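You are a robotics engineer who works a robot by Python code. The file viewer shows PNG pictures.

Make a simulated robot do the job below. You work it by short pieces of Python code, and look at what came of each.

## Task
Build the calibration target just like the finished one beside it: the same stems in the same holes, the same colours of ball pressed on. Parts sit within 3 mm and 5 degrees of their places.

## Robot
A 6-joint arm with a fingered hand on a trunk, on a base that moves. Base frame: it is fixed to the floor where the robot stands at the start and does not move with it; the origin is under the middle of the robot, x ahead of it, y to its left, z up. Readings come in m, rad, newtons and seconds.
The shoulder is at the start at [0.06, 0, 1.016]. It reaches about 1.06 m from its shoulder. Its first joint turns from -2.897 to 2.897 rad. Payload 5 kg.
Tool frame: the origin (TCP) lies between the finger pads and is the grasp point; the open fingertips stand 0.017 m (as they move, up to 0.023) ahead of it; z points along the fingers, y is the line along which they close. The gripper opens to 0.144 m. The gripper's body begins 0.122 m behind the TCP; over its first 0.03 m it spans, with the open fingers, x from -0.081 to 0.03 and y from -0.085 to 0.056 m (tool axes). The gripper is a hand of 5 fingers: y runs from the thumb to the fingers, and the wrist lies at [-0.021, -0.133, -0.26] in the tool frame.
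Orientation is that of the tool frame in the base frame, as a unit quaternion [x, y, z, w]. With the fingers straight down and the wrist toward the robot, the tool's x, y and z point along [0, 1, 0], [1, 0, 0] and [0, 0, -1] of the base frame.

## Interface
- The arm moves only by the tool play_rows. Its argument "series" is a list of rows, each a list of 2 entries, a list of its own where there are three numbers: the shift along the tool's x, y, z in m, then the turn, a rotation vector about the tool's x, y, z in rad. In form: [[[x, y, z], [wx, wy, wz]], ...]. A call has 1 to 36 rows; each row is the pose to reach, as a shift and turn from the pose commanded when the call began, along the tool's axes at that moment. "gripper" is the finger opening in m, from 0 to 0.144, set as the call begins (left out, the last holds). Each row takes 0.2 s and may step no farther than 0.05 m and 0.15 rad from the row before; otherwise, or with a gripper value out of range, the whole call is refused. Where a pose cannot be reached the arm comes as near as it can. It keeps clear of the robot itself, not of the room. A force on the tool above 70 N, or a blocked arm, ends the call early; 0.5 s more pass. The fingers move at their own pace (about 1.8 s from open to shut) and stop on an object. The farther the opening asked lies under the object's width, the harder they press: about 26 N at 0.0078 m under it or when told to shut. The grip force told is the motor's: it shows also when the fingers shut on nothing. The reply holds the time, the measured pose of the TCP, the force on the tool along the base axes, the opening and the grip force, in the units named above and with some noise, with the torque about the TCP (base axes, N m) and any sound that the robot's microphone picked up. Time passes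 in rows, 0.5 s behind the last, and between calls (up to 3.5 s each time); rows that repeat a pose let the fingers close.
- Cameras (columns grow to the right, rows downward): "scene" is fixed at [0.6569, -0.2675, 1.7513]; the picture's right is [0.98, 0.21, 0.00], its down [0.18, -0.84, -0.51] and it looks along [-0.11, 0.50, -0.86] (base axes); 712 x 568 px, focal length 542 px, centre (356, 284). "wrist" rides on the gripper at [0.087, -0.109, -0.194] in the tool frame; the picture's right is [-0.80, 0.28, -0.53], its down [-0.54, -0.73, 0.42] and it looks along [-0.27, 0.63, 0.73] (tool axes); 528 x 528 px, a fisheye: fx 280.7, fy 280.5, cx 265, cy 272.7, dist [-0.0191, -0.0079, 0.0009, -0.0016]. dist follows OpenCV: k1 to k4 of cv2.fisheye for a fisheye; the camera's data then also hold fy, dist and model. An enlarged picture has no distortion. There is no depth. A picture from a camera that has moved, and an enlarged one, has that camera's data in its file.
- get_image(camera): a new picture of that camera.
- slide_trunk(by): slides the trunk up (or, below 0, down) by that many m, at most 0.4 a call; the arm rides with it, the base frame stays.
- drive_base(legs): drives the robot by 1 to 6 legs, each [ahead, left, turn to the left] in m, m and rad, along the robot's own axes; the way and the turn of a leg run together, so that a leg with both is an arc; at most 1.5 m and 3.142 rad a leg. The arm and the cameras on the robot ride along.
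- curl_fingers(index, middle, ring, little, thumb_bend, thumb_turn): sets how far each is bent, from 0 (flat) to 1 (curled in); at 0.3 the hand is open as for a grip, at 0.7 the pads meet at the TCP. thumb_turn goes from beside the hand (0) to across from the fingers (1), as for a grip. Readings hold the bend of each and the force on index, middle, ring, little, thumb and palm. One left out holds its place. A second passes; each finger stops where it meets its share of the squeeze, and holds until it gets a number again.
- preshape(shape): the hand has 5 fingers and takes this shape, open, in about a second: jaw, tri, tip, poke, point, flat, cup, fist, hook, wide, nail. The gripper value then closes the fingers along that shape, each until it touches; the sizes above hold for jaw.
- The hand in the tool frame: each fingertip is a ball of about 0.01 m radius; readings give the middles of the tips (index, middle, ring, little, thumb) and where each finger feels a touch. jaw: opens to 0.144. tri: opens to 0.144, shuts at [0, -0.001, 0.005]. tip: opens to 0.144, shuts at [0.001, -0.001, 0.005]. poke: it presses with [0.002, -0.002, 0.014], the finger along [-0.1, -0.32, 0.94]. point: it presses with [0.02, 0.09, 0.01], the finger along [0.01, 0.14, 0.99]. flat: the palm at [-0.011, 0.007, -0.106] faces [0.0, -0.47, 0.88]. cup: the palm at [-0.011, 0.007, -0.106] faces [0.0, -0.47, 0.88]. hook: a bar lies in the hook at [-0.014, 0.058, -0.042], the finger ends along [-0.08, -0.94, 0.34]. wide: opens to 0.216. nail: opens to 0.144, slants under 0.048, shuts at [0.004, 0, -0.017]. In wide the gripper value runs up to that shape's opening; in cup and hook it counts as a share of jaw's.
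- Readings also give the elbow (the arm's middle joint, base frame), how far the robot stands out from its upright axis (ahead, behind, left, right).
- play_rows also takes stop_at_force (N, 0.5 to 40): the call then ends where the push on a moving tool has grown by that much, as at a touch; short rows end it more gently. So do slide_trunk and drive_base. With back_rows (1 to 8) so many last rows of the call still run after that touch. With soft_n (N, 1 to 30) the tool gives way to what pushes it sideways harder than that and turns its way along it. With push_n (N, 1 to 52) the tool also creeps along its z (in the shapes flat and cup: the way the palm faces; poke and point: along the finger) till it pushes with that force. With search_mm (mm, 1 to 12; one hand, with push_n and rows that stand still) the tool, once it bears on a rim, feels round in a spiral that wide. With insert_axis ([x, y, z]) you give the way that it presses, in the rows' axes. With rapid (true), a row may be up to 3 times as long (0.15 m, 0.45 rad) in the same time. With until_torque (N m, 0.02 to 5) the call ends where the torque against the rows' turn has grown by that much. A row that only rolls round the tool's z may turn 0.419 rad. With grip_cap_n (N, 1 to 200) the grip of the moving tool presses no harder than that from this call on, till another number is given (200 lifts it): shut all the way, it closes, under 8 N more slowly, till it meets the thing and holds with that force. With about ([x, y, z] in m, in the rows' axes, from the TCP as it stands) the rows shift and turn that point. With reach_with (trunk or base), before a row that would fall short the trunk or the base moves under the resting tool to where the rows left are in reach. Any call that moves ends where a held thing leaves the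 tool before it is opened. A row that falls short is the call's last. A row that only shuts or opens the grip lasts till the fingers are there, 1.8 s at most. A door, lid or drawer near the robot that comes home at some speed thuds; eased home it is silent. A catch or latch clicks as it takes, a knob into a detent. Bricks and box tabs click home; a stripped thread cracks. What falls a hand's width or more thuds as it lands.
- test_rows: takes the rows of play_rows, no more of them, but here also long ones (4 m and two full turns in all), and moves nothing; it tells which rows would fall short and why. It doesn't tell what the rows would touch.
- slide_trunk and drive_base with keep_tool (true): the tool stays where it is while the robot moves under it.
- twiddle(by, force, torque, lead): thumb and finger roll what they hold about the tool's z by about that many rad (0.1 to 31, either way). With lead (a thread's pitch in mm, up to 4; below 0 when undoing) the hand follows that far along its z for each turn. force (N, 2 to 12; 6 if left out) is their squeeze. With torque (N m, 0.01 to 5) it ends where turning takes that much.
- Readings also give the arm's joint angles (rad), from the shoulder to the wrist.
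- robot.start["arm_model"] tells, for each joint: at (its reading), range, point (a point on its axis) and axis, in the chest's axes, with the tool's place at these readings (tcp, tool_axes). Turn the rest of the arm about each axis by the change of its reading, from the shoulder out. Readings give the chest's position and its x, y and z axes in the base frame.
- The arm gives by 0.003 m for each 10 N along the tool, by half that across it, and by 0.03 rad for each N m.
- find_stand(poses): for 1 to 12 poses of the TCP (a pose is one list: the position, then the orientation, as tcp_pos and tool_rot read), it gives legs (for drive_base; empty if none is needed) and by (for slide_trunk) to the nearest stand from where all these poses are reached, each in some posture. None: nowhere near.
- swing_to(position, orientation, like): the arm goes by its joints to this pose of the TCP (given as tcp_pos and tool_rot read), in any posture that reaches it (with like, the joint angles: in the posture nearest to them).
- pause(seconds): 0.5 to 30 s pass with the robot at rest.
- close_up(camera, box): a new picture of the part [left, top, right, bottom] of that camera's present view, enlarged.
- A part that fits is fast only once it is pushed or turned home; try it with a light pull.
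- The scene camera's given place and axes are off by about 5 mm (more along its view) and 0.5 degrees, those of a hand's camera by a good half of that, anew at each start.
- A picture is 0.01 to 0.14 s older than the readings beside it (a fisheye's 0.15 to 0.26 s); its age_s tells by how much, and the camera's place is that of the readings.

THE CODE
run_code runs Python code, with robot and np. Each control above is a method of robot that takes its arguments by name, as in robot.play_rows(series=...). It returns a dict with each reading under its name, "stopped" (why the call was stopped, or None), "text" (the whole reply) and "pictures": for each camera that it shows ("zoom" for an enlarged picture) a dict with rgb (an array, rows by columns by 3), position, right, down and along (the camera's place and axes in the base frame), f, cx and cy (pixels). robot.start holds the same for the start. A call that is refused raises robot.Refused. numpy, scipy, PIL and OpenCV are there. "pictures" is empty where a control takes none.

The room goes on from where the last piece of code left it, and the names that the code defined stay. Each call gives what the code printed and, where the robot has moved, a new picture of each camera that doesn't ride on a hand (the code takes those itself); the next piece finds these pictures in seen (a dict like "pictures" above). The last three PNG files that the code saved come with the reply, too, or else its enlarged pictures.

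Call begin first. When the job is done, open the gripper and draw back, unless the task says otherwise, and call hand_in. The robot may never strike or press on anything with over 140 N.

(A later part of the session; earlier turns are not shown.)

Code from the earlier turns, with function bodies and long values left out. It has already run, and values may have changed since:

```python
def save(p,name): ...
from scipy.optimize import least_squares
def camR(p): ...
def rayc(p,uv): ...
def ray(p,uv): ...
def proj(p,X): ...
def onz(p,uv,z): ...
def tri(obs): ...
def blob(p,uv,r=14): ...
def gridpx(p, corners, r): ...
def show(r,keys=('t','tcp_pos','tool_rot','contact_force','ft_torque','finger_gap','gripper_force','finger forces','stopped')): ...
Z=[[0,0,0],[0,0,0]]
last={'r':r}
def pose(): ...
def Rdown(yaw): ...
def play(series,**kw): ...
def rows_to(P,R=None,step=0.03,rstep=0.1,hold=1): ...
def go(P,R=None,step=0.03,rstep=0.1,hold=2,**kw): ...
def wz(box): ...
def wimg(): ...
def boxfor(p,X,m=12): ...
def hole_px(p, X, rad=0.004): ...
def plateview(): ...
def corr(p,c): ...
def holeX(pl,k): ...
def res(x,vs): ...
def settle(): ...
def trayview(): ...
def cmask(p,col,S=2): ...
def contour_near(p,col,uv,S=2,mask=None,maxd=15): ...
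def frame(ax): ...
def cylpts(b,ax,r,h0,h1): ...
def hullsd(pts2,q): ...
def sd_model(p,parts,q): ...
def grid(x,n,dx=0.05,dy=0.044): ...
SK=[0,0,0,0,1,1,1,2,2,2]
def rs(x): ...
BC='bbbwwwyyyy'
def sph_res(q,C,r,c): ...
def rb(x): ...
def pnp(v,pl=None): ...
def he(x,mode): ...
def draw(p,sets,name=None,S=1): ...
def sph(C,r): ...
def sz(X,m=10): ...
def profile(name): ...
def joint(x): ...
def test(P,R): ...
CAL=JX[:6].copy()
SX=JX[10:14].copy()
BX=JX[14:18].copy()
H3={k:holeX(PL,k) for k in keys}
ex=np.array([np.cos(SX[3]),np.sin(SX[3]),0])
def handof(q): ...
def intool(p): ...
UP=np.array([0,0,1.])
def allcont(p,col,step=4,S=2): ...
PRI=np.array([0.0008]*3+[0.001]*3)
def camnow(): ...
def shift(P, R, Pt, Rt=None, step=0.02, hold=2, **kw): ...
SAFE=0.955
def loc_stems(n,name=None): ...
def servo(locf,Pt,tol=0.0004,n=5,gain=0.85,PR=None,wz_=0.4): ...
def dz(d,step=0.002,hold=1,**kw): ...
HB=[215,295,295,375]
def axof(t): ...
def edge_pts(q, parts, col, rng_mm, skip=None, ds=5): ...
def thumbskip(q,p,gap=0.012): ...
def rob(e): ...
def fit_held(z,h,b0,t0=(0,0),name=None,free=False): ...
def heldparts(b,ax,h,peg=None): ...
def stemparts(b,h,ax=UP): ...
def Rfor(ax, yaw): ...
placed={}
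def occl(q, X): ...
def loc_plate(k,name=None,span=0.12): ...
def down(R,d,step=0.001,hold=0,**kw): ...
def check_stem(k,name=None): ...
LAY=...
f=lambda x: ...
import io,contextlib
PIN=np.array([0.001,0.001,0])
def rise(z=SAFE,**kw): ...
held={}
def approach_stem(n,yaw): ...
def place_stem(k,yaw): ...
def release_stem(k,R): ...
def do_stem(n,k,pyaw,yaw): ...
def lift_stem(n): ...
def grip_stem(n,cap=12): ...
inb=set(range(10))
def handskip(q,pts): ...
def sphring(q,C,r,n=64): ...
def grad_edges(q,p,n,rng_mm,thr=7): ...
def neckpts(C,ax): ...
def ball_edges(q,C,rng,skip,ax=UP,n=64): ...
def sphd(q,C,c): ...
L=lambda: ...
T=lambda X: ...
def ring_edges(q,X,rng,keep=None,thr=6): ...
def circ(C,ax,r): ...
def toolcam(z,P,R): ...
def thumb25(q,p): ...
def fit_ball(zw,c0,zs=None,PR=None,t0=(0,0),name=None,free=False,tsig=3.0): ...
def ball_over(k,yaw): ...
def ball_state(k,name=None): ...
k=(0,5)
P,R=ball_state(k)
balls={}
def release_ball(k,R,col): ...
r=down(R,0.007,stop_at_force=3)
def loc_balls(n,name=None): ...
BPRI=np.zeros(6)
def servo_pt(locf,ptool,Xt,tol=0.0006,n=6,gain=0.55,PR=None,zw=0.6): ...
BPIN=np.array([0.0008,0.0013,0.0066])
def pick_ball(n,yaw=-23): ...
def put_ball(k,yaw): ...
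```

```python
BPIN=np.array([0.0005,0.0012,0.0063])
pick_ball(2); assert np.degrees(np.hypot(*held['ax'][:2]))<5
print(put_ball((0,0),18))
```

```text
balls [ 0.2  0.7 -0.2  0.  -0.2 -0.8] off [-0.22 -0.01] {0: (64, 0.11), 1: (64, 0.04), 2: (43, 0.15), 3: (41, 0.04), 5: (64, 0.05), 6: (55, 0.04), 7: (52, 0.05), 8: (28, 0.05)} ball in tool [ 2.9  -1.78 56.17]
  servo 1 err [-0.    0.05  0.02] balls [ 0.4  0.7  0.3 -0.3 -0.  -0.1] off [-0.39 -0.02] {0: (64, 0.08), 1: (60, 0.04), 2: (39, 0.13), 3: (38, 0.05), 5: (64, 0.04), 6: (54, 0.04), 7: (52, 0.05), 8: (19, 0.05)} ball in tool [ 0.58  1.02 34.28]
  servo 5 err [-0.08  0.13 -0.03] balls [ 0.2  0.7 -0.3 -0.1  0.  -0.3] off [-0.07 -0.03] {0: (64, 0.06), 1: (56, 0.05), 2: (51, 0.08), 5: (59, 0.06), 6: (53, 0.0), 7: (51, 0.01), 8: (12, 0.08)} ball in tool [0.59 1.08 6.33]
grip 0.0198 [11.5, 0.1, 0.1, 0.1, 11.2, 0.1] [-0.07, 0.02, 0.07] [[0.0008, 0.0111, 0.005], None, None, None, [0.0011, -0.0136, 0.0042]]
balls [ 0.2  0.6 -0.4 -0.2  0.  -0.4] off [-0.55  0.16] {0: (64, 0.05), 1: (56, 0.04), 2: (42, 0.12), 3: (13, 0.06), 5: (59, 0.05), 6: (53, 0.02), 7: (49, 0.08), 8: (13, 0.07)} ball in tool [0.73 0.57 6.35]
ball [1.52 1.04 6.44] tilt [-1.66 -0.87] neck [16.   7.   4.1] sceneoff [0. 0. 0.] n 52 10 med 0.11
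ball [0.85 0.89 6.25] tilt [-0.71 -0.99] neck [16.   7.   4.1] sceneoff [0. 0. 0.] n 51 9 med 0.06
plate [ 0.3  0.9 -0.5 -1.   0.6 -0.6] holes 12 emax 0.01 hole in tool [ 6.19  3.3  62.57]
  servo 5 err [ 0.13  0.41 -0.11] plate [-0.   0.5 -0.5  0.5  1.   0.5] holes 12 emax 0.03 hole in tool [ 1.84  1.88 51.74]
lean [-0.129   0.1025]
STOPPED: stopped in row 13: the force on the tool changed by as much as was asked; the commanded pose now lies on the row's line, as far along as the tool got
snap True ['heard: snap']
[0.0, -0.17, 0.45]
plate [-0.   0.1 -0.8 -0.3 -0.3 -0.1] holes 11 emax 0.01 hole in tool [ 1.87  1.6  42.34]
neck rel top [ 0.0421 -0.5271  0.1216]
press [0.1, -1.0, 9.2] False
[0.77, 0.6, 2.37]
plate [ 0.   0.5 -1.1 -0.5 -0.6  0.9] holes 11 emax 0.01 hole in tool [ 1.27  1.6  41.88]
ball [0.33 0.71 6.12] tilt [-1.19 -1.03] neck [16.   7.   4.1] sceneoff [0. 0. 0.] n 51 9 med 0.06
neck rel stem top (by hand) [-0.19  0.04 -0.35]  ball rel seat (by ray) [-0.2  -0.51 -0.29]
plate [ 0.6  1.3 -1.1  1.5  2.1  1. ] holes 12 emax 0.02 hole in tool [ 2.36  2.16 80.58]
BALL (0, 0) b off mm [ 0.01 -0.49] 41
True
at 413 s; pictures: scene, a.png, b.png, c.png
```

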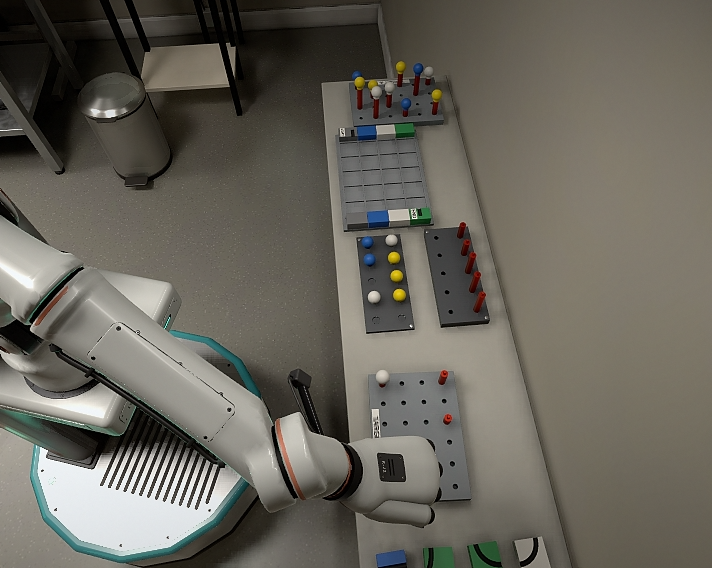

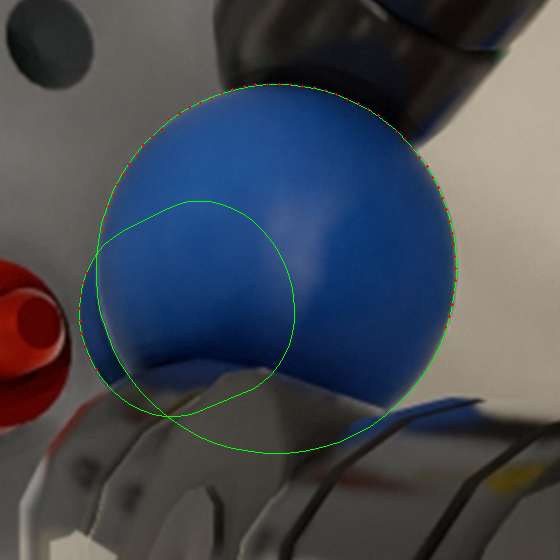

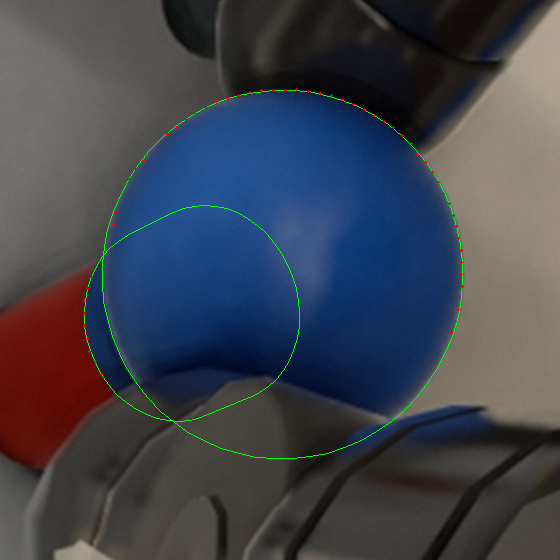

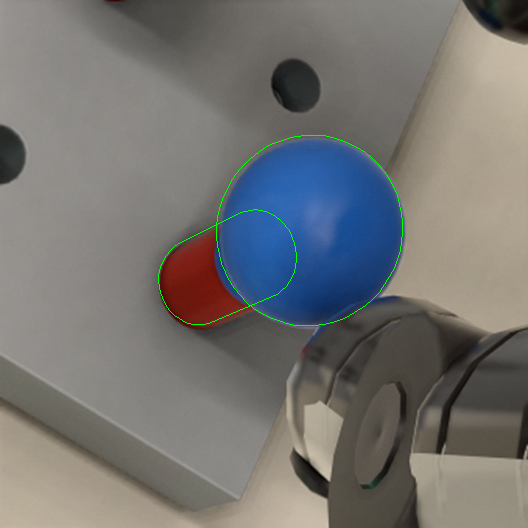

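```python
pick_ball(1); assert np.degrees(np.hypot(*held['ax'][:2]))<5
print(put_ball((3,3),25))
```

```text
balls [-0.8  0.4 -0.5 -0.2 -0.5 -0.1] off [-0.25  0.09] {0: (64, 0.03), 1: (43, 0.11), 5: (55, 0.03), 6: (52, 0.04), 7: (26, 0.04)} ball in tool [ 1.33  0.92 56.65]
  servo 0 err [0.61 0.64 0.05] balls [ 0.4  1.1 -0.6 -0.4  0.  -0.3] off [-0.33  0.09] {0: (60, 0.03), 1: (41, 0.07), 5: (54, 0.04), 6: (52, 0.05), 7: (19, 0.05)} ball in tool [ 1.4   1.56 34.25]
  servo 3 err [ 0.29  0.12 -0.33] balls [ 0.1  0.2 -0.8 -0.   0.1  0.1] off [-0.05  0.05] {0: (56, 0.04), 1: (51, 0.06), 5: (53, 0.02), 6: (51, 0.06), 7: (12, 0.07)} ball in tool [0.72 1.42 6.62]
grip 0.0168 [12.3, 0.0, 0.1, 0.0, 11.2, 0.1] [0.64, -0.23, 0.49] [[0.0002, 0.0103, 0.0056], None, None, None, [0.001, -0.0136, 0.0057]]
balls [ 0.1  0.1 -0.8  0.   0.1 -0.2] off [-1.85  0.59] {0: (56, 0.05), 1: (42, 0.16), 5: (53, 0.02), 6: (51, 0.07), 7: (12, 0.07)} ball in tool [ 0.52 -0.72  6.84]
ball [ 0.15 -1.08  6.87] tilt [-0.46 -4.21] neck [16.   7.   4.1] sceneoff [0. 0. 0.] n 36 6 med 0.06
ball [ 0.66 -0.98  7.03] tilt [-0.13 -4.8 ] neck [16.   7.   4.1] sceneoff [0. 0. 0.] n 49 6 med 0.08
plate [-0.7  0.2 -0.  -0.3 -0.4 -0.7] holes 14 emax 0.05 hole in tool [ 0.55  5.14 62.59]
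  servo 2 err [ 0.05 -0.16 -0.33] plate [ 0.4  0.5 -0.9 -0.8 -0.4 -0.8] holes 14 emax 0.05 hole in tool [ 0.48  2.79 52.61]
lean [ 0.0755 -0.2111]
STOPPED: stopped in row 13: the force on the tool changed by as much as was asked; the commanded pose now lies on the row's line, as far along as the tool got
snap True ['heard: snap']
[-0.15, 0.42, 0.76]
plate [-0.3  0.  -1.4 -1.2 -0.2  0.6] holes 14 emax 0.07 hole in tool [ 0.65  2.05 42.69]
neck rel top [-0.0576 -0.0085 -0.2125]
press [-0.5, 0.7, 8.7] False
[0.36, -0.38, 2.69]
plate [-0.3 -0.  -1.4 -1.4 -0.1  0.5] holes 14 emax 0.06 hole in tool [ 0.97  2.11 42.49]
ball [ 0.55 -1.18  7.09] tilt [-0.25 -5.75] neck [16.   7.   4.1] sceneoff [0. 0. 0.] n 49 6 med 0.11
neck rel stem top (by hand) [-0.   -0.33 -0.4 ]  ball rel seat (by ray) [-0.18 -0.55 -0.37]
plate [-1.4 -0.4 -0.8 -0.1  0.8  0.4] holes 14 emax 0.06 hole in tool [ 1.53  5.28 81.68]
BALL (3, 3) b off mm [-0.02 -0.27] 44
True
at 451 s; pictures: scene, a.png, b.png, c.png
```

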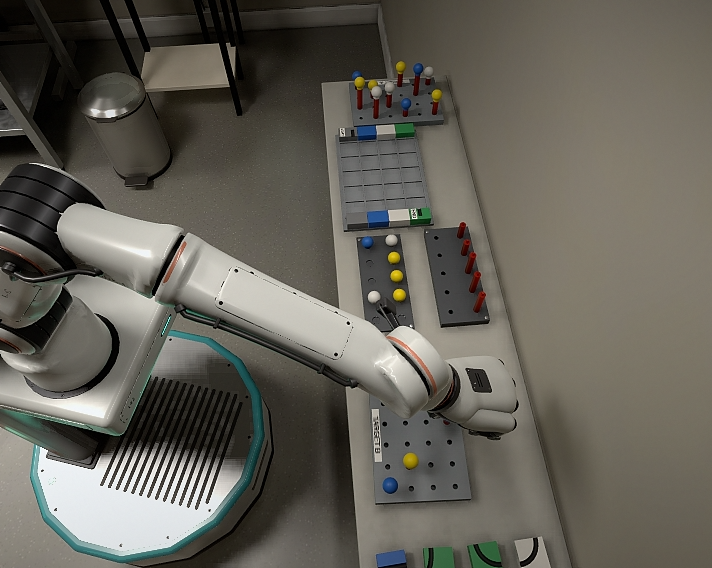

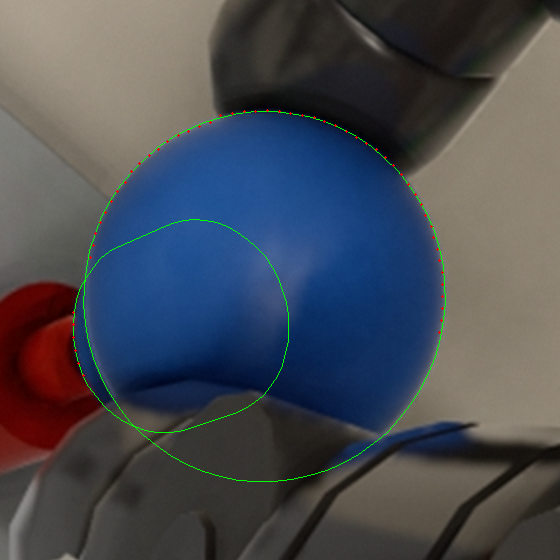

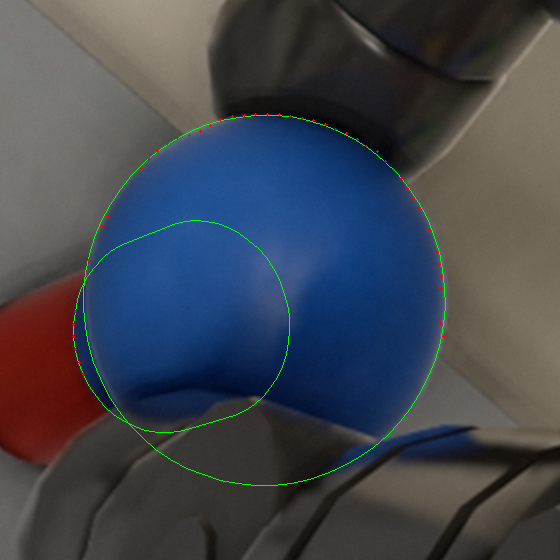

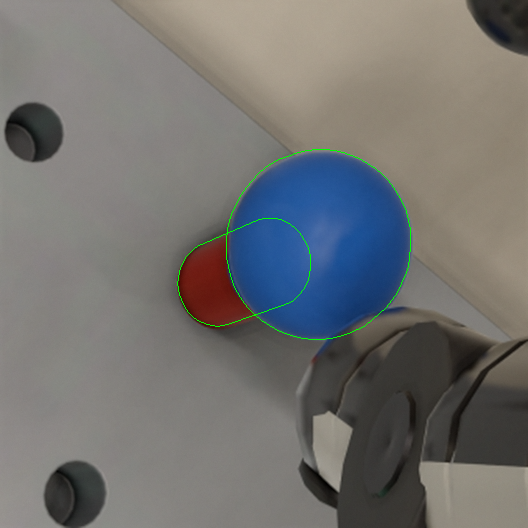

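```python
SAFE=0.985
def fresh(g):
    rise(); last['r']=robot.preshape(shape='tip'); play([Z]*3,gripper=g)
def approach_stem(n,yaw):
    h=0.02*(1+SK[n]); b=grid(SX,n); Rp=Rdown(yaw); gz={0:0.0193,1:0.037,2:0.055}[SK[n]]
    fresh(0.026); X=b-ex*0.035; go([X[0],X[1],SAFE],Rp,hold=0); go(X+UP*0.105,Rp,step=0.02,hold=1)
    r=go(b+UP*0.105,Rp,step=0.005,hold=2,stop_at_force=3); assert not r['stopped']
    L=lambda:loc_stems(n)
    P,R=L(); r=shift(P,R,b+UP*(h+0.028)-Rp@PIN,Rp,step=0.005,stop_at_force=4); assert not r['stopped']
    P,R=servo_pt(L,PIN,b+UP*(h+0.028),tol=0.0012)
    r=shift(P,R,b+UP*(gz+0.001)-R@PIN,step=0.005,stop_at_force=4); assert not r['stopped']
    P,R=servo_pt(L,PIN,b+UP*gz,tol=0.0005)
    return P,R
PIN=np.array([0.0008,0.0013,0])
approach_stem(9,-33); show(last['r']); save(wimg()[0],'w.png'); loc_stems(9,'a.png')
```

```text
loc [-0.5  0.9 -2.6  0.2  0.2 -1.8] n 239 332 3 stem base in tool [  0.22   0.58 107.03]
  servo 0 err [-0.18 -0.24 -0.04] loc [-1.6 -0.1  0.2  1.1  0.2 -0.8] n 269 366 3 stem base in tool [ 0.46  0.81 88.04]
  servo 2 err [ 0.17  0.42 -0.4 ] loc [-1.2 -0.7 -1.6  0.  -0.4 -0.3] n 241 473 3 stem base in tool [ 1.03  0.99 55.4 ]
{'t': 467.1, 'tcp_pos': [0.7741, 0.2604, 0.8726], 'tool_rot': [0.878, 0.479, 0.002, 0.002], 'contact_force': [-0.2, 0.2, 0.8], 'ft_torque': [0.01, -0.03, 0.01], 'finger_gap': 0.0228, 'gripper_force': 0.0, 'finger forces': [0.0, 0.0, 0.0, 0.1, 0.0, 0.1], 'stopped': None}
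loc [-1.2 -0.7 -1.6  0.1 -0.4 -0.3] n 240 468 3 stem base in tool [ 1.03  0.99 55.41]
at 467 s; pictures: scene, w.png, a.png
```

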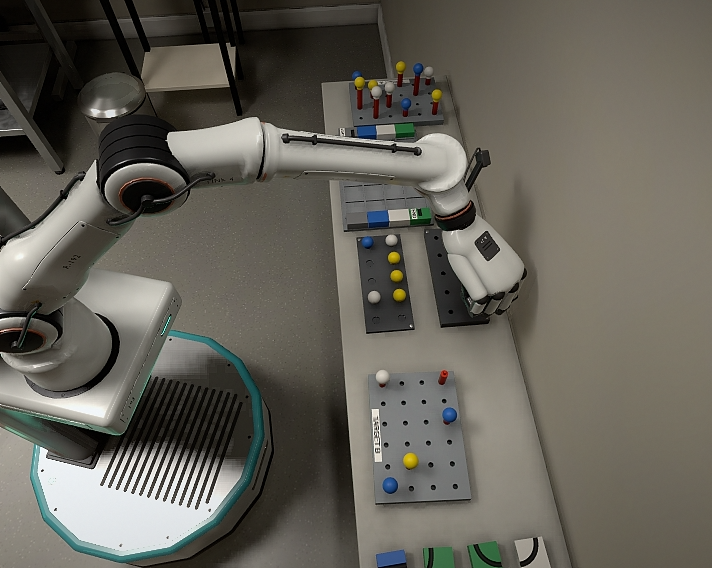

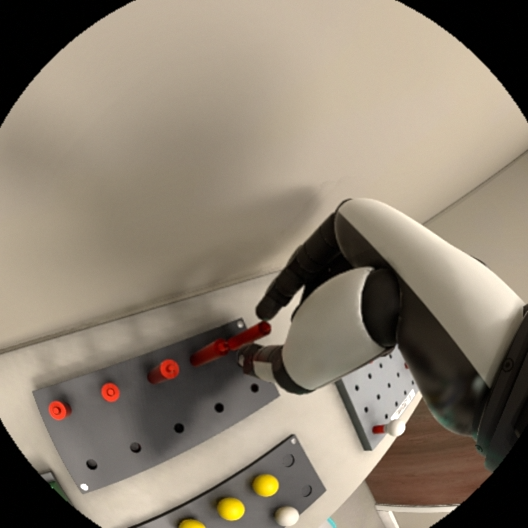

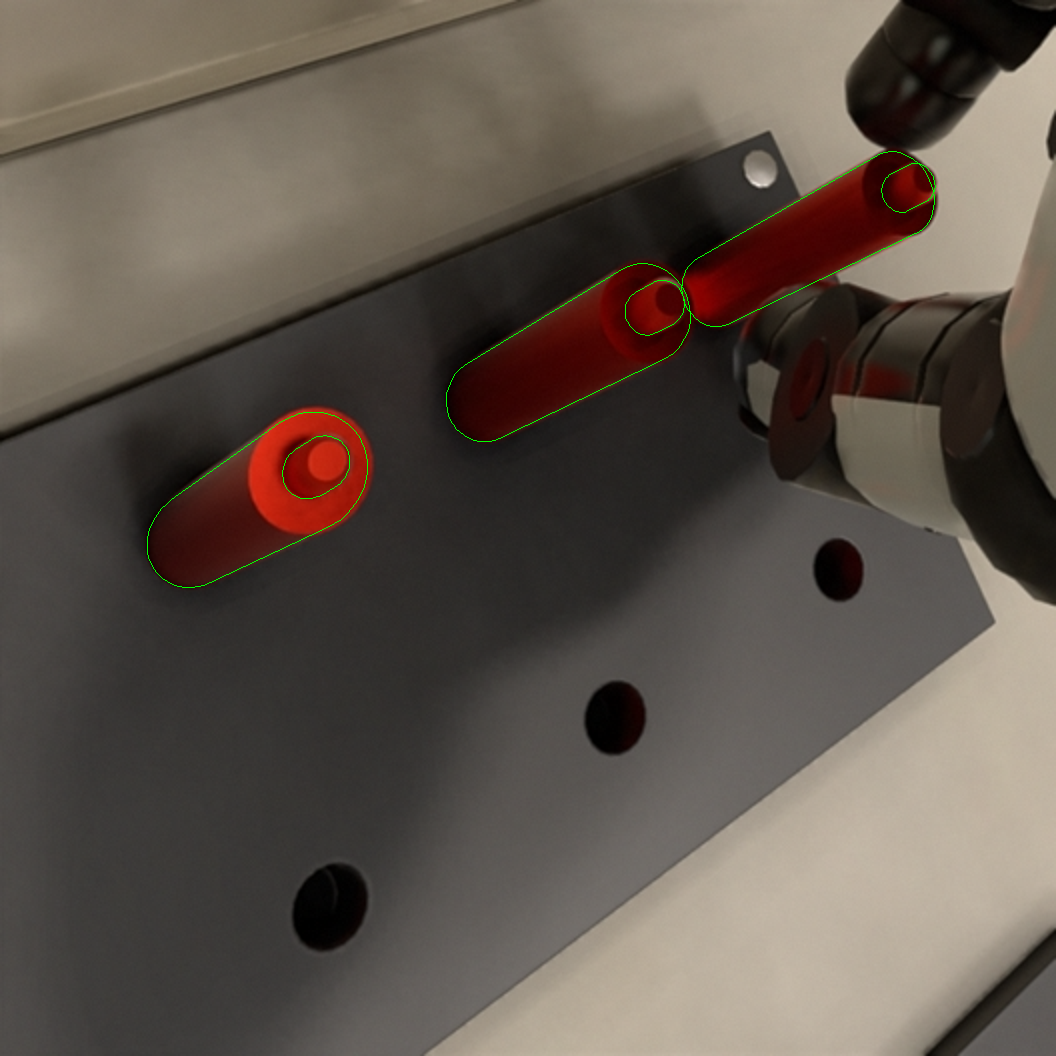

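```python
grip_stem(9); show(last['r'])
```

```text
grip 0.007 [11.6, 0.0, 0.0, 0.1, 11.4, 0.0] [0.06, -0.15, 0.05] [[0.0016, 0.0063, 0.0057], None, None, None, [0.0005, -0.006, 0.0041]]
loc [-1.3 -0.7 -1.3  0.3 -0.3 -0.5] n 193 401 3 stem base in tool [ 1.18  0.62 55.01]
held base [ 0.72  0.29 54.95] tilt deg [0.49 2.18] bias 0.2 peg [ 4. 10.] n 103 med 0.04
{'t': 474.3, 'tcp_pos': [0.7729, 0.2599, 0.9552], 'tool_rot': [0.878, 0.479, 0.001, 0.001], 'contact_force': [-0.1, 0.8, 0.4], 'ft_torque': [-0.01, 0.0, 0.03], 'finger_gap': 0.0055, 'gripper_force': 12.3, 'finger forces': [11.5, 0.1, 0.0, 0.1, 11.5, 0.0], 'stopped': None}
at 474 s; pictures: scene, a.png
```

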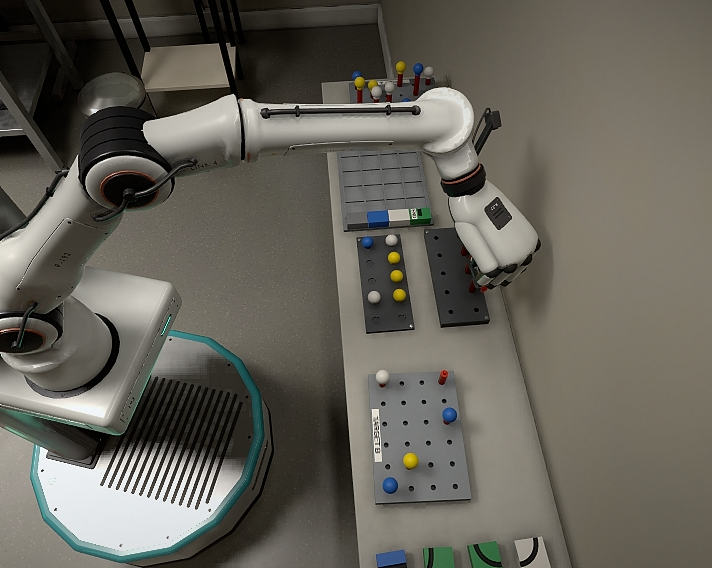

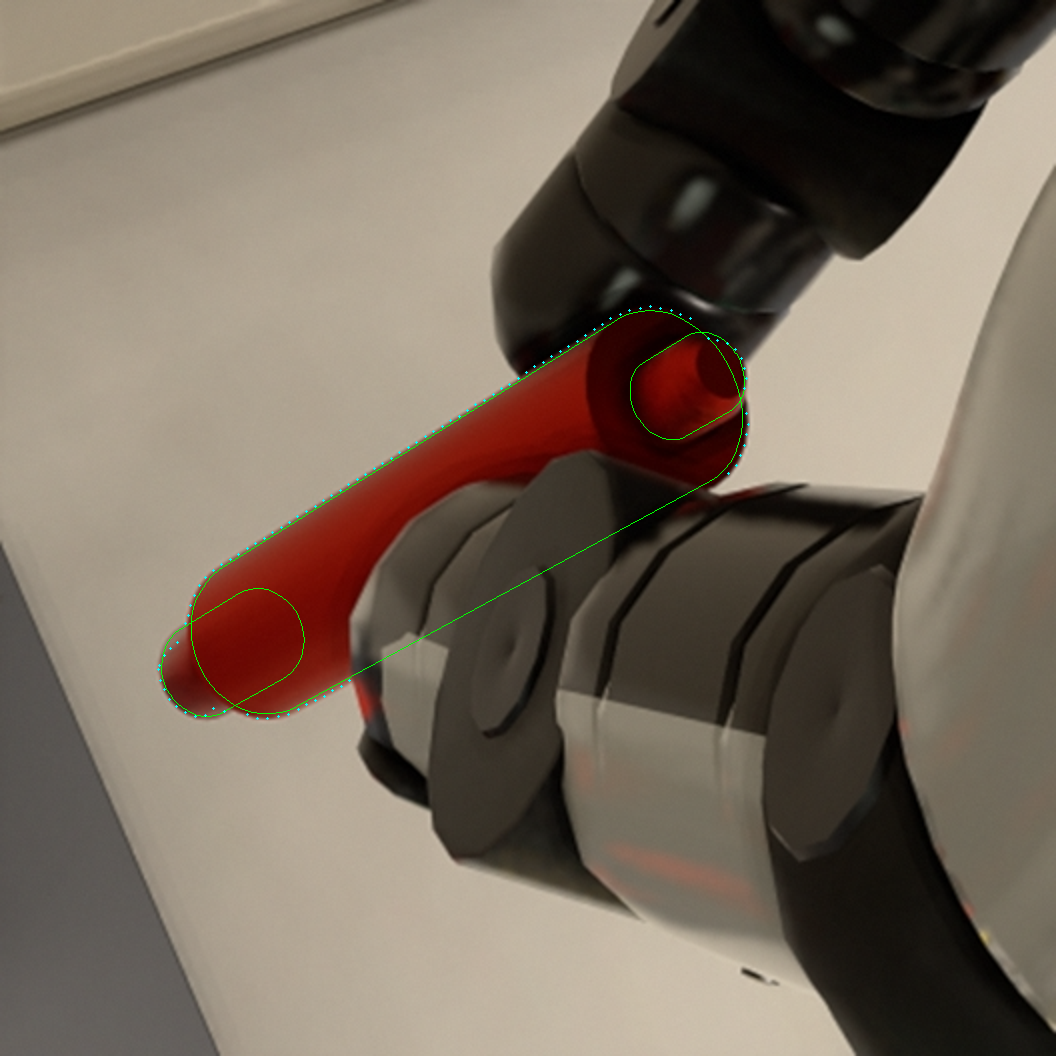

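```python
def rise(z=None,**kw):
    z=SAFE if z is None else z; P,R=pose()
    if P[2]<z-0.003: go([P[0],P[1],z],step=0.02,hold=0,**kw)
rise()
ok,R=place_stem((2,0),18)
if ok: release_stem((2,0),R)
```

```text
held base [ 1.26  0.04 55.3 ] tilt deg [-0.19  1.85] bias 0.14 peg [ 4. 10.] n 105 med 0.086
plate [-0.3 -0.3  0.4 -0.4 -0.4  1.2] holes 11 emax 0.02 hole in tool [ 0.74  0.4  79.5 ]
  servo 2 err [-0.01  0.49 -0.03] plate [-0.1 -0.4 -0.9 -0.1  0.6  0.9] holes 11 emax 0.02 hole in tool [ 1.78 -0.32 70.34]
lean [-0.1826  0.0731]
STOPPED: stopped in row 8: the force on the tool changed by as much as was asked; the commanded pose now lies on the row's line, as far along as the tool got
[0.49, 0.27, 0.98]
plate [-0.5  0.4  1.2 -1.1  0.  -0.8] holes 10 emax 0.03 hole in tool [ 1.75  0.62 65.88]
tip rel hole [-0.7283 -0.7069 -1.4539]
at 486 s; pictures: scene, a.png, b.png
```

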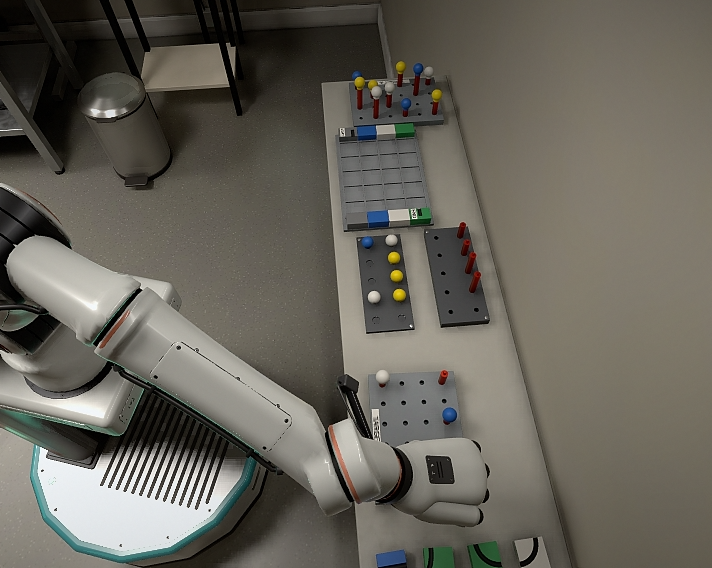

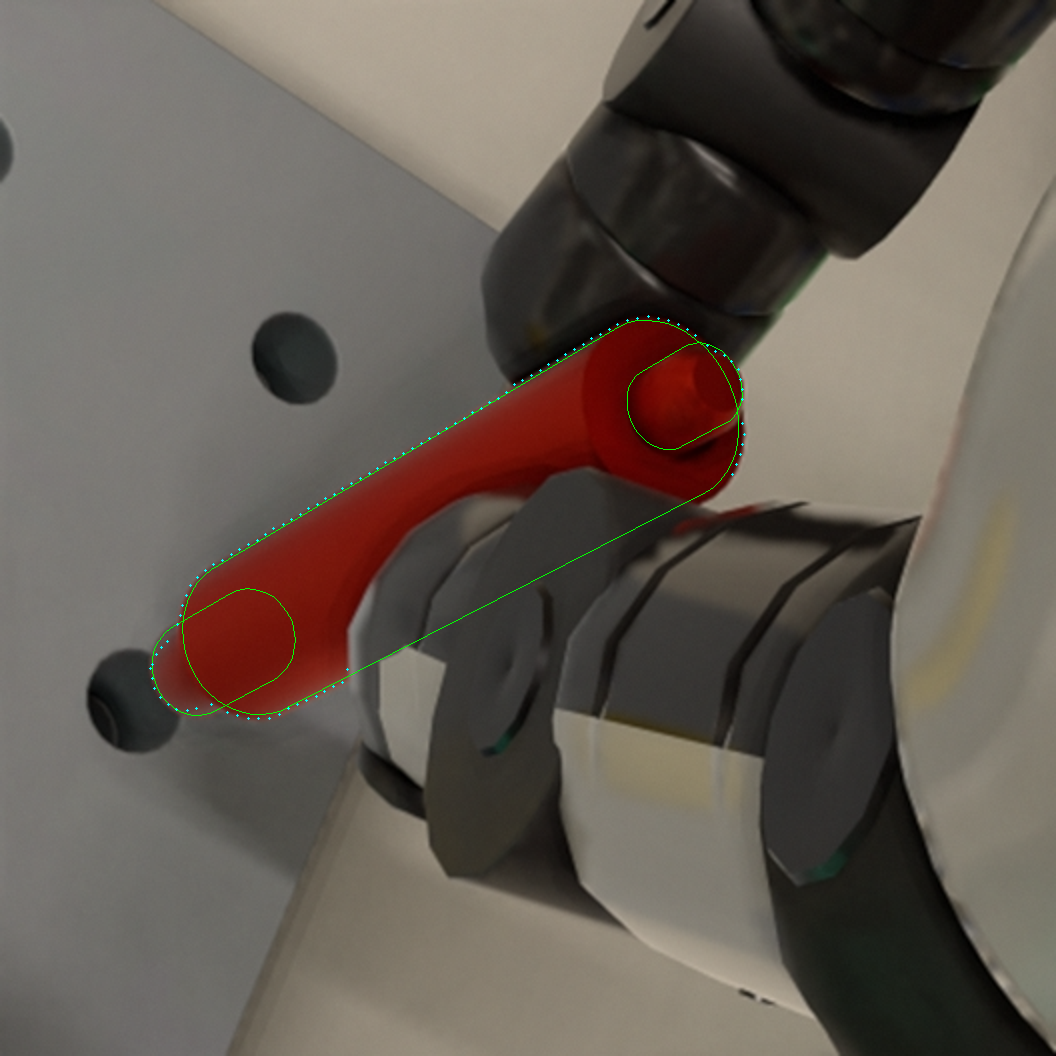

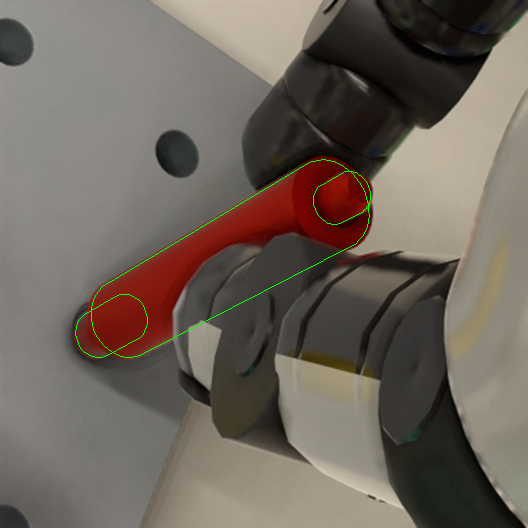

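```python
def finish_insert(k,tries=4):
    tip=held['b']-held['ax']*0.012
    for i in range(tries+1):
        P,R=loc_plate(k); d=P+R@tip-H3[k]; print('tip rel hole',d*1000)
        if d[2]<-0.011 or i==tries: break
        shift(P,R,P+np.array([-d[0]*0.9,-d[1]*0.9,0.0006]),hold=2)
        r=down(R,0.016+d[2],stop_at_force=3.5); r=settle(); print(r['mean force'])
    draw(intool(wz(HB)),[(X,'lime') for X in heldparts(held['b'],held['ax'],held['h'])],'b.png')
    return d[2]<-0.011,R
ok,R=finish_insert((2,0),2)
if ok: release_stem((2,0),R)
```

```text
plate [-0.5  0.4  1.2 -1.2 -0.  -0.8] holes 10 emax 0.02 hole in tool [ 1.75  0.62 65.88]
tip rel hole [-0.7292 -0.7065 -1.4521]
STOPPED: stopped in row 15: the force on the tool changed by as much as was asked; the commanded pose now lies on the row's line, as far along as the tool got
[0.63, 0.04, 0.59]
plate [ 0.5  0.4 -2.   0.2  0.4 -0.1] holes 10 emax 0.03 hole in tool [ 1.7   0.53 54.12]
tip rel hole [ -0.2482  -0.5804 -13.2002]
plate [ 0.2  0.2 -1.  -0.5  1.4  0.3] holes 10 emax 0.03 hole in tool [ 1.76 -1.14 91.77]
stem (2, 0) base off [-0.46  0.15] lean deg [0.45 0.05] top off [ 0.01  0.2  60.  ] n 132
at 495 s; pictures: scene, b.png, c.png
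```

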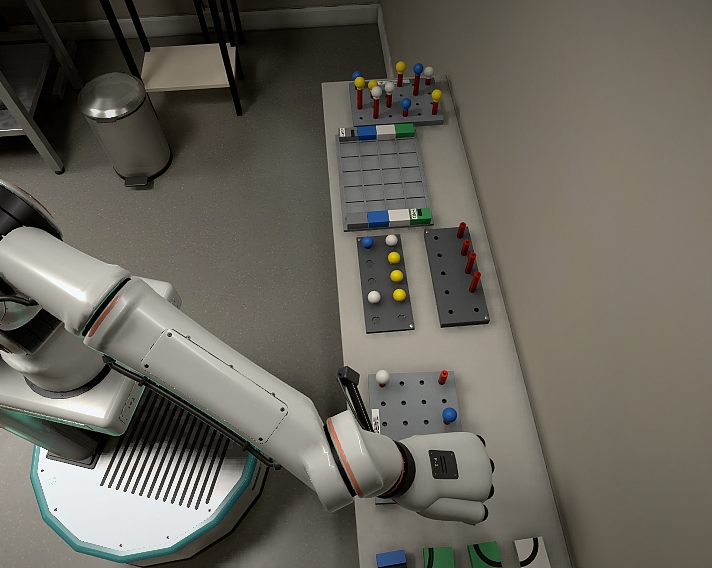

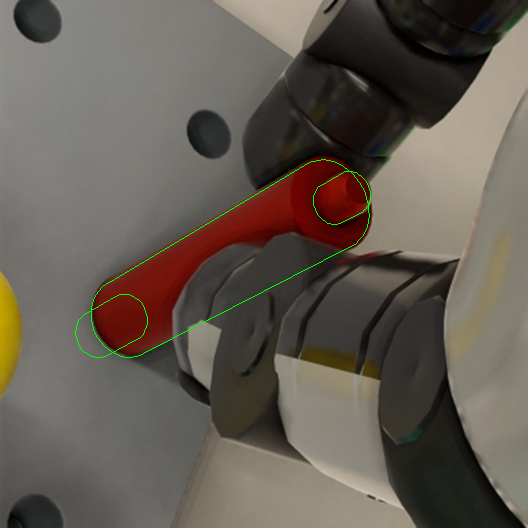

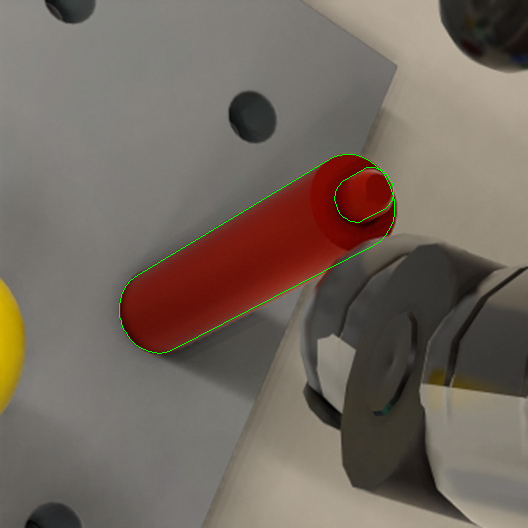

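```python
def do_stem(n,k,pyaw,yaw):
    assert abs(LAY[k][0]-0.02*(1+SK[n]))<1e-6
    approach_stem(n,pyaw); grip_stem(n)
    assert np.degrees(np.hypot(*held['ax'][:2]))<7
    ok,R=place_stem(k,yaw)
    if not ok: ok,R=finish_insert(k,2)
    if ok: release_stem(k,R)
    else: print('NOT IN')
    return ok
do_stem(8,(3,1),-34,18)
```

```text
loc [ 0.6  0.6 -1.3  0.4  0.8 -1.1] n 191 258 3 stem base in tool [  0.97  -0.66 106.7 ]
  servo 1 err [-0.34 -0.59  0.5 ] loc [-0.1  1.2 -0.7  0.4  0.6 -1.3] n 180 261 3 stem base in tool [-0.26  1.74 87.49]
  servo 2 err [-0.27  0.18 -0.5 ] loc [-0.4  0.1 -1.   0.3 -0.2 -1.3] n 189 386 3 stem base in tool [ 0.77  1.16 55.5 ]
grip 0.0094 [10.8, 0.0, 0.0, 0.1, 10.6, 0.0] [0.11, -0.16, 0.13] [[0.0002, 0.0058, 0.0051], None, None, None, [0.0, -0.0065, 0.0042]]
loc [-0.9 -0.3 -1.5  0.2 -0.2 -1.7] n 177 312 3 stem base in tool [ 0.65  1.2  55.64]
held base [ 0.08 -0.35 56.17] tilt deg [0.38 2.34] bias 0.15 peg [ 4. 10.] n 96 med 0.049
held base [ 0.22 -0.6  56.36] tilt deg [0.47 2.59] bias 0.15 peg [ 4. 10.] n 99 med 0.045
plate [-0.2 -0.3 -1.   0.4 -2.2  0. ] holes 13 emax 0.05 hole in tool [ 1.77 -0.7  81.38]
  servo 1 err [ 0.37 -0.04 -0.07] plate [-0.  -0.8 -0.8 -1.2 -1.5 -0.2] holes 13 emax 0.04 hole in tool [-0.05 -0.94 71.43]
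lean [0.0631 0.0869]
STOPPED: stopped in row 19: the force on the tool changed by as much as was asked; the commanded pose now lies on the row's line, as far along as the tool got
[-0.03, 0.02, 0.75]
plate [-0.4 -0.9 -1.2 -1.1 -0.4  0.4] holes 13 emax 0.04 hole in tool [ 0.12 -0.78 55.11]
tip rel hole [  0.1745   0.1482 -13.2406]
plate [-0.4 -0.4 -1.3 -1.  -0.9 -1.2] holes 13 emax 0.04 hole in tool [ 0.35 -2.87 91.79]
stem (3, 1) base off [-0.42  0.08] lean deg [ 0.42 -0.  ] top off [ 0.02  0.08 60.  ] n 123
at 538 s; pictures: scene, a.png, b.png, c.png
```

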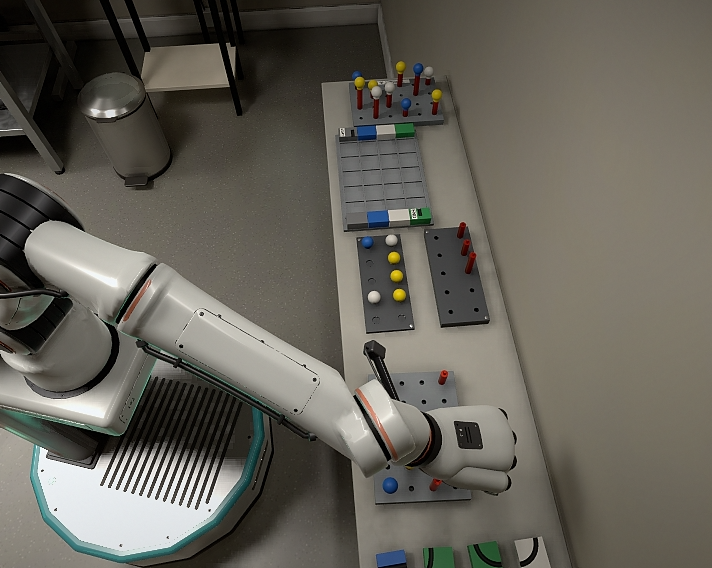

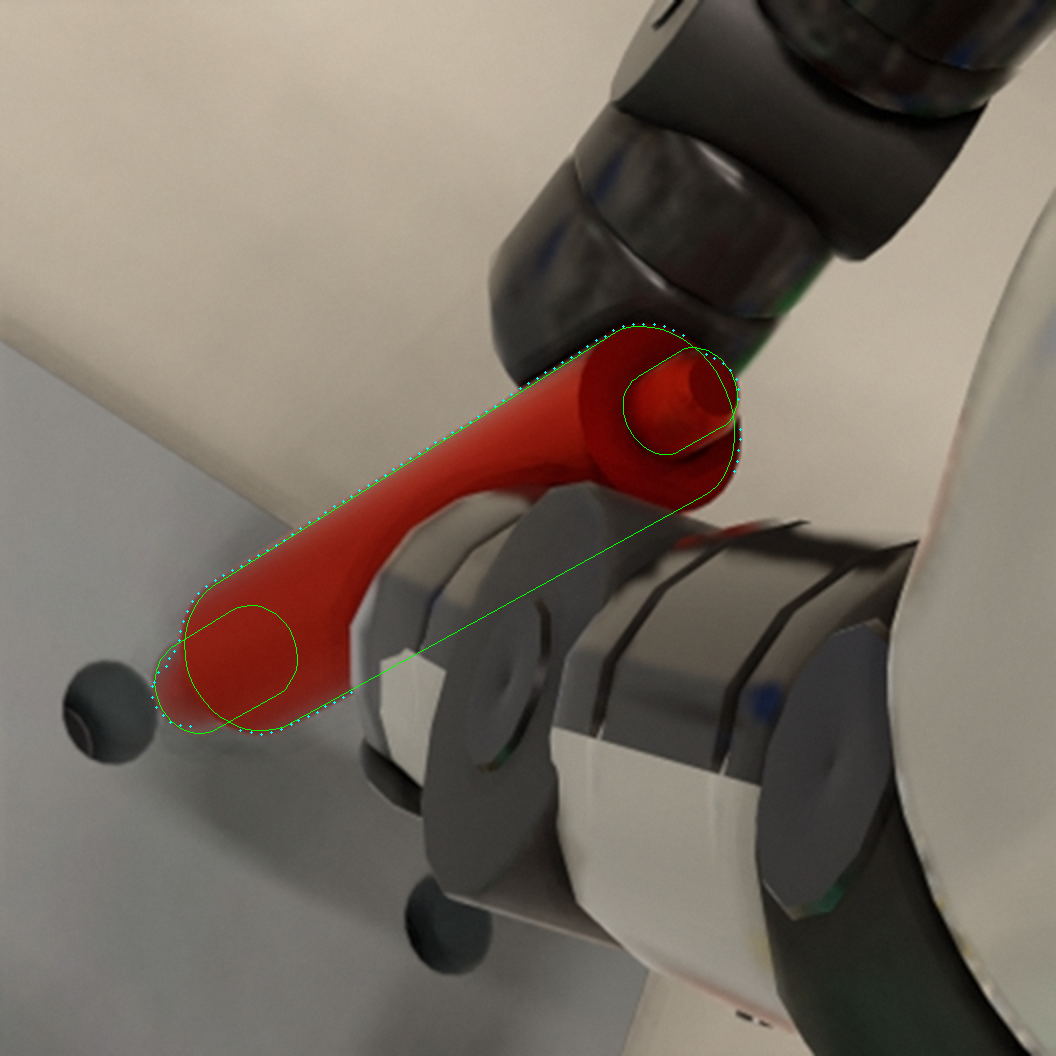

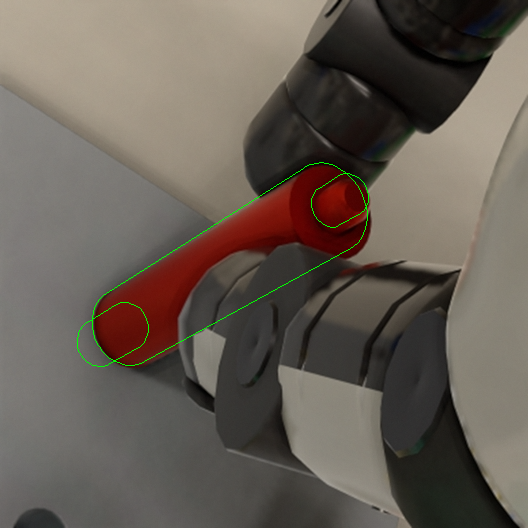

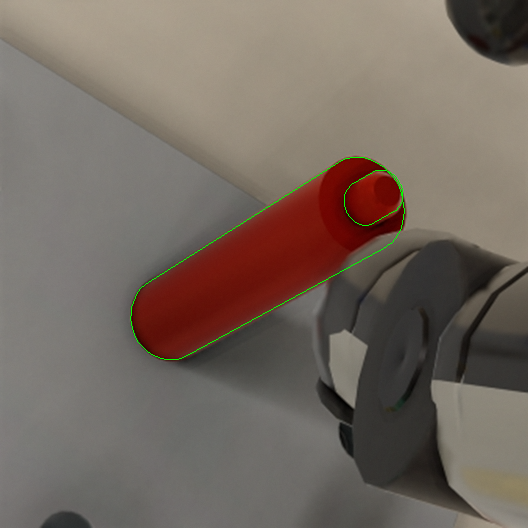

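```python
do_stem(7,(1,4),-35,22)
```

```text
loc [-0.9  0.8 -1.2  0.8 -0.4 -1.6] n 165 212 4 stem base in tool [  1.98   0.97 107.12]
  servo 0 err [ 0.76  0.44 -1.37] loc [ 0.   1.  -0.5  1.4 -0.5 -2.2] n 167 230 4 stem base in tool [ 1.56  2.07 89.37]
  servo 3 err [ 0.11 -0.46  0.49] loc [-0.9  0.2 -1.3  0.3 -0.2 -1.1] n 167 284 3 stem base in tool [ 0.53  1.85 54.51]
grip 0.0062 [12.0, 0.0, 0.0, 0.0, 11.6, 0.1] [0.34, 0.04, 0.01] [[0.001, 0.0062, 0.0064], None, None, None, [-0.0004, -0.0067, 0.0042]]
loc [-1.   0.1 -1.3 -0.5  0.2 -0.5] n 121 264 4 stem base in tool [ 0.64  1.76 54.39]
held base [ 0.15 -0.01 55.07] tilt deg [0.62 1.59] bias 0.07 peg [ 4. 10.] n 96 med 0.091
held base [ 0.01 -0.4  55.21] tilt deg [0.73 2.18] bias 0.17 peg [ 4. 10.] n 99 med 0.057
plate [-0.4  0.5 -0.3 -0.4 -0.5  1.3] holes 8 emax 0.03 hole in tool [ 0.62  2.47 79.96]
  servo 1 err [ 0.02 -0.35 -0.11] plate [ 0.4  0.8 -1.5 -1.  -1.3  0.9] holes 8 emax 0.03 hole in tool [-0.52 -1.09 70.3 ]
lean [ 0.0125 -0.1509]
STOPPED: stopped in row 19: the force on the tool changed by as much as was asked; the commanded pose now lies on the row's line, as far along as the tool got
[0.19, 0.33, 1.16]
plate [ 0.5  0.8 -1.2 -1.3  1.9  0.9] holes 6 emax 0.08 hole in tool [ 0.21 -0.61 53.99]
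tip rel hole [  0.335   -0.0429 -13.2123]
plate [ 0.2  0.6 -0.6 -0.9 -0.9 -0.8] holes 8 emax 0.04 hole in tool [-0.79 -2.12 91.16]
stem (1, 4) base off [-0.26 -0.35] lean deg [0.5  0.01] top off [ 0.26 -0.33 60.  ] n 116
at 579 s; pictures: scene, a.png, b.png, c.png
```

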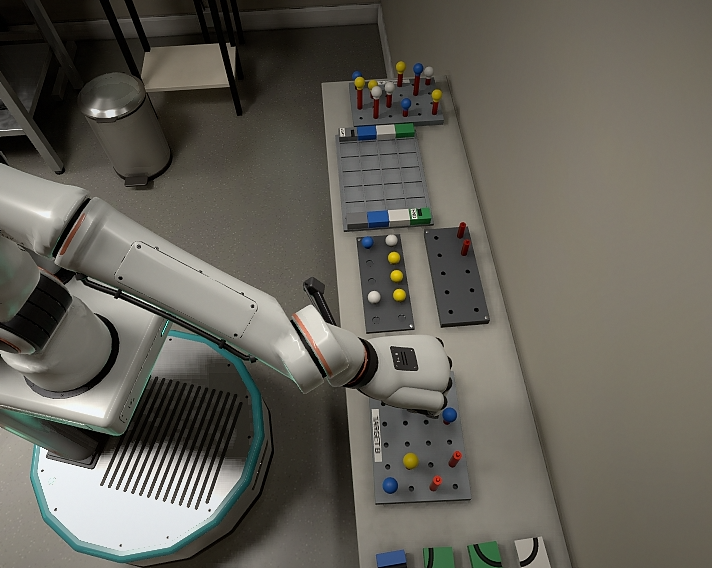

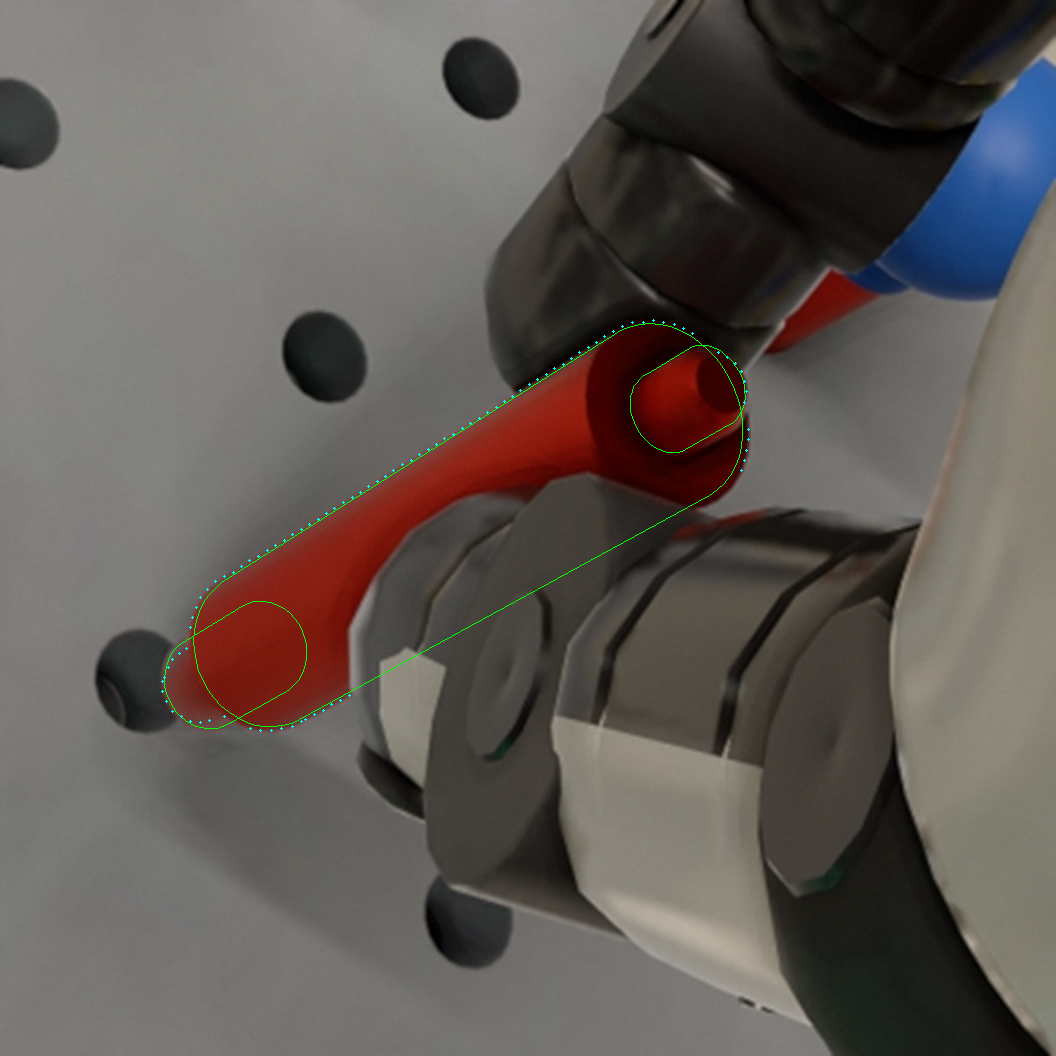

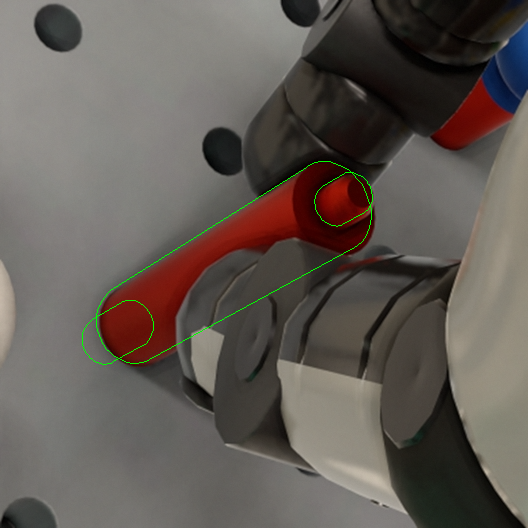

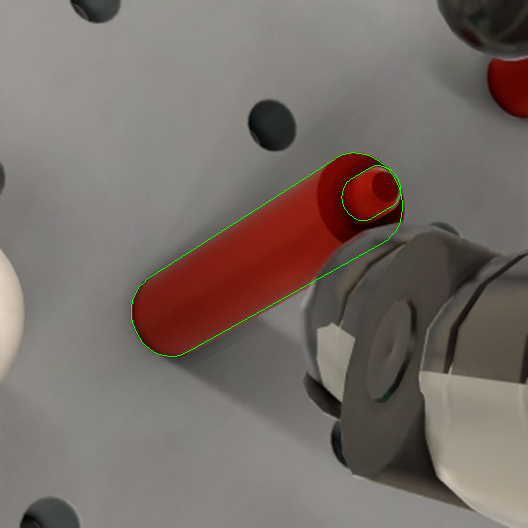

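```python
do_stem(6,(2,2),-36,20)
```

```text
loc [-0.8  1.2 -1.1 -0.1  0.3 -0.6] n 153 186 4 stem base in tool [  2.6    2.05 107.01]
  servo 1 err [-0.07 -0.11 -0.8 ] loc [-0.8  1.  -1.4  0.1 -0.4 -1.2] n 156 207 4 stem base in tool [ 0.62  1.04 68.81]
  servo 2 err [0.19 0.33 0.3 ] loc [-0.5 -0.1 -1.3  1.7 -0.6 -2.2] n 166 332 3 stem base in tool [ 1.23  1.1  36.7 ]
grip 0.0138 [9.5, 0.0, 0.0, 0.0, 9.4, 0.0] [0.09, 0.03, -0.04] [[0.0021, 0.0058, 0.0046], None, None, None, [0.0003, -0.0065, 0.0041]]
loc [-0.1 -0.5 -2.8  2.7 -4.2 -5.5] n 113 263 3 stem base in tool [ 0.3   1.7  37.77]
held base [ 1.23  1.88 38.04] tilt deg [-0.16  2.7 ] bias 0.04 peg [ 4. 10.] n 77 med 0.084
held base [ 1.53  1.88 38.17] tilt deg [-0.4   2.86] bias -0.01 peg [ 4. 10.] n 73 med 0.048
plate [ 0.3 -1.  -0.9 -0.4 -2.7  1.2] holes 12 emax 0.11 hole in tool [ 1.63  2.24 61.59]
  servo 0 err [ 0.14 -0.23 -0.28] plate [ 1.4  1.  -0.5 -0.5 -1.6  1. ] holes 12 emax 0.11 hole in tool [ 1.37  1.17 53.43]
lean [-0.061  -0.1404]
[0.81, -0.19, 1.37]
plate [ 0.2  0.4  0.1 -0.5 -0.6  1. ] holes 11 emax 0.09 hole in tool [ 1.08  1.13 35.66]
tip rel hole [  0.7235   0.7478 -14.4768]
plate [-0.9  1.2 -0.9  0.1 -0.7  0.5] holes 12 emax 0.11 hole in tool [ 0.57 -0.1  72.59]
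stem (2, 2) base off [-0.38  0.01] lean deg [0.66 0.13] top off [ 0.08  0.1  40.  ] n 113
at 621 s; pictures: scene, a.png, b.png, c.png
```

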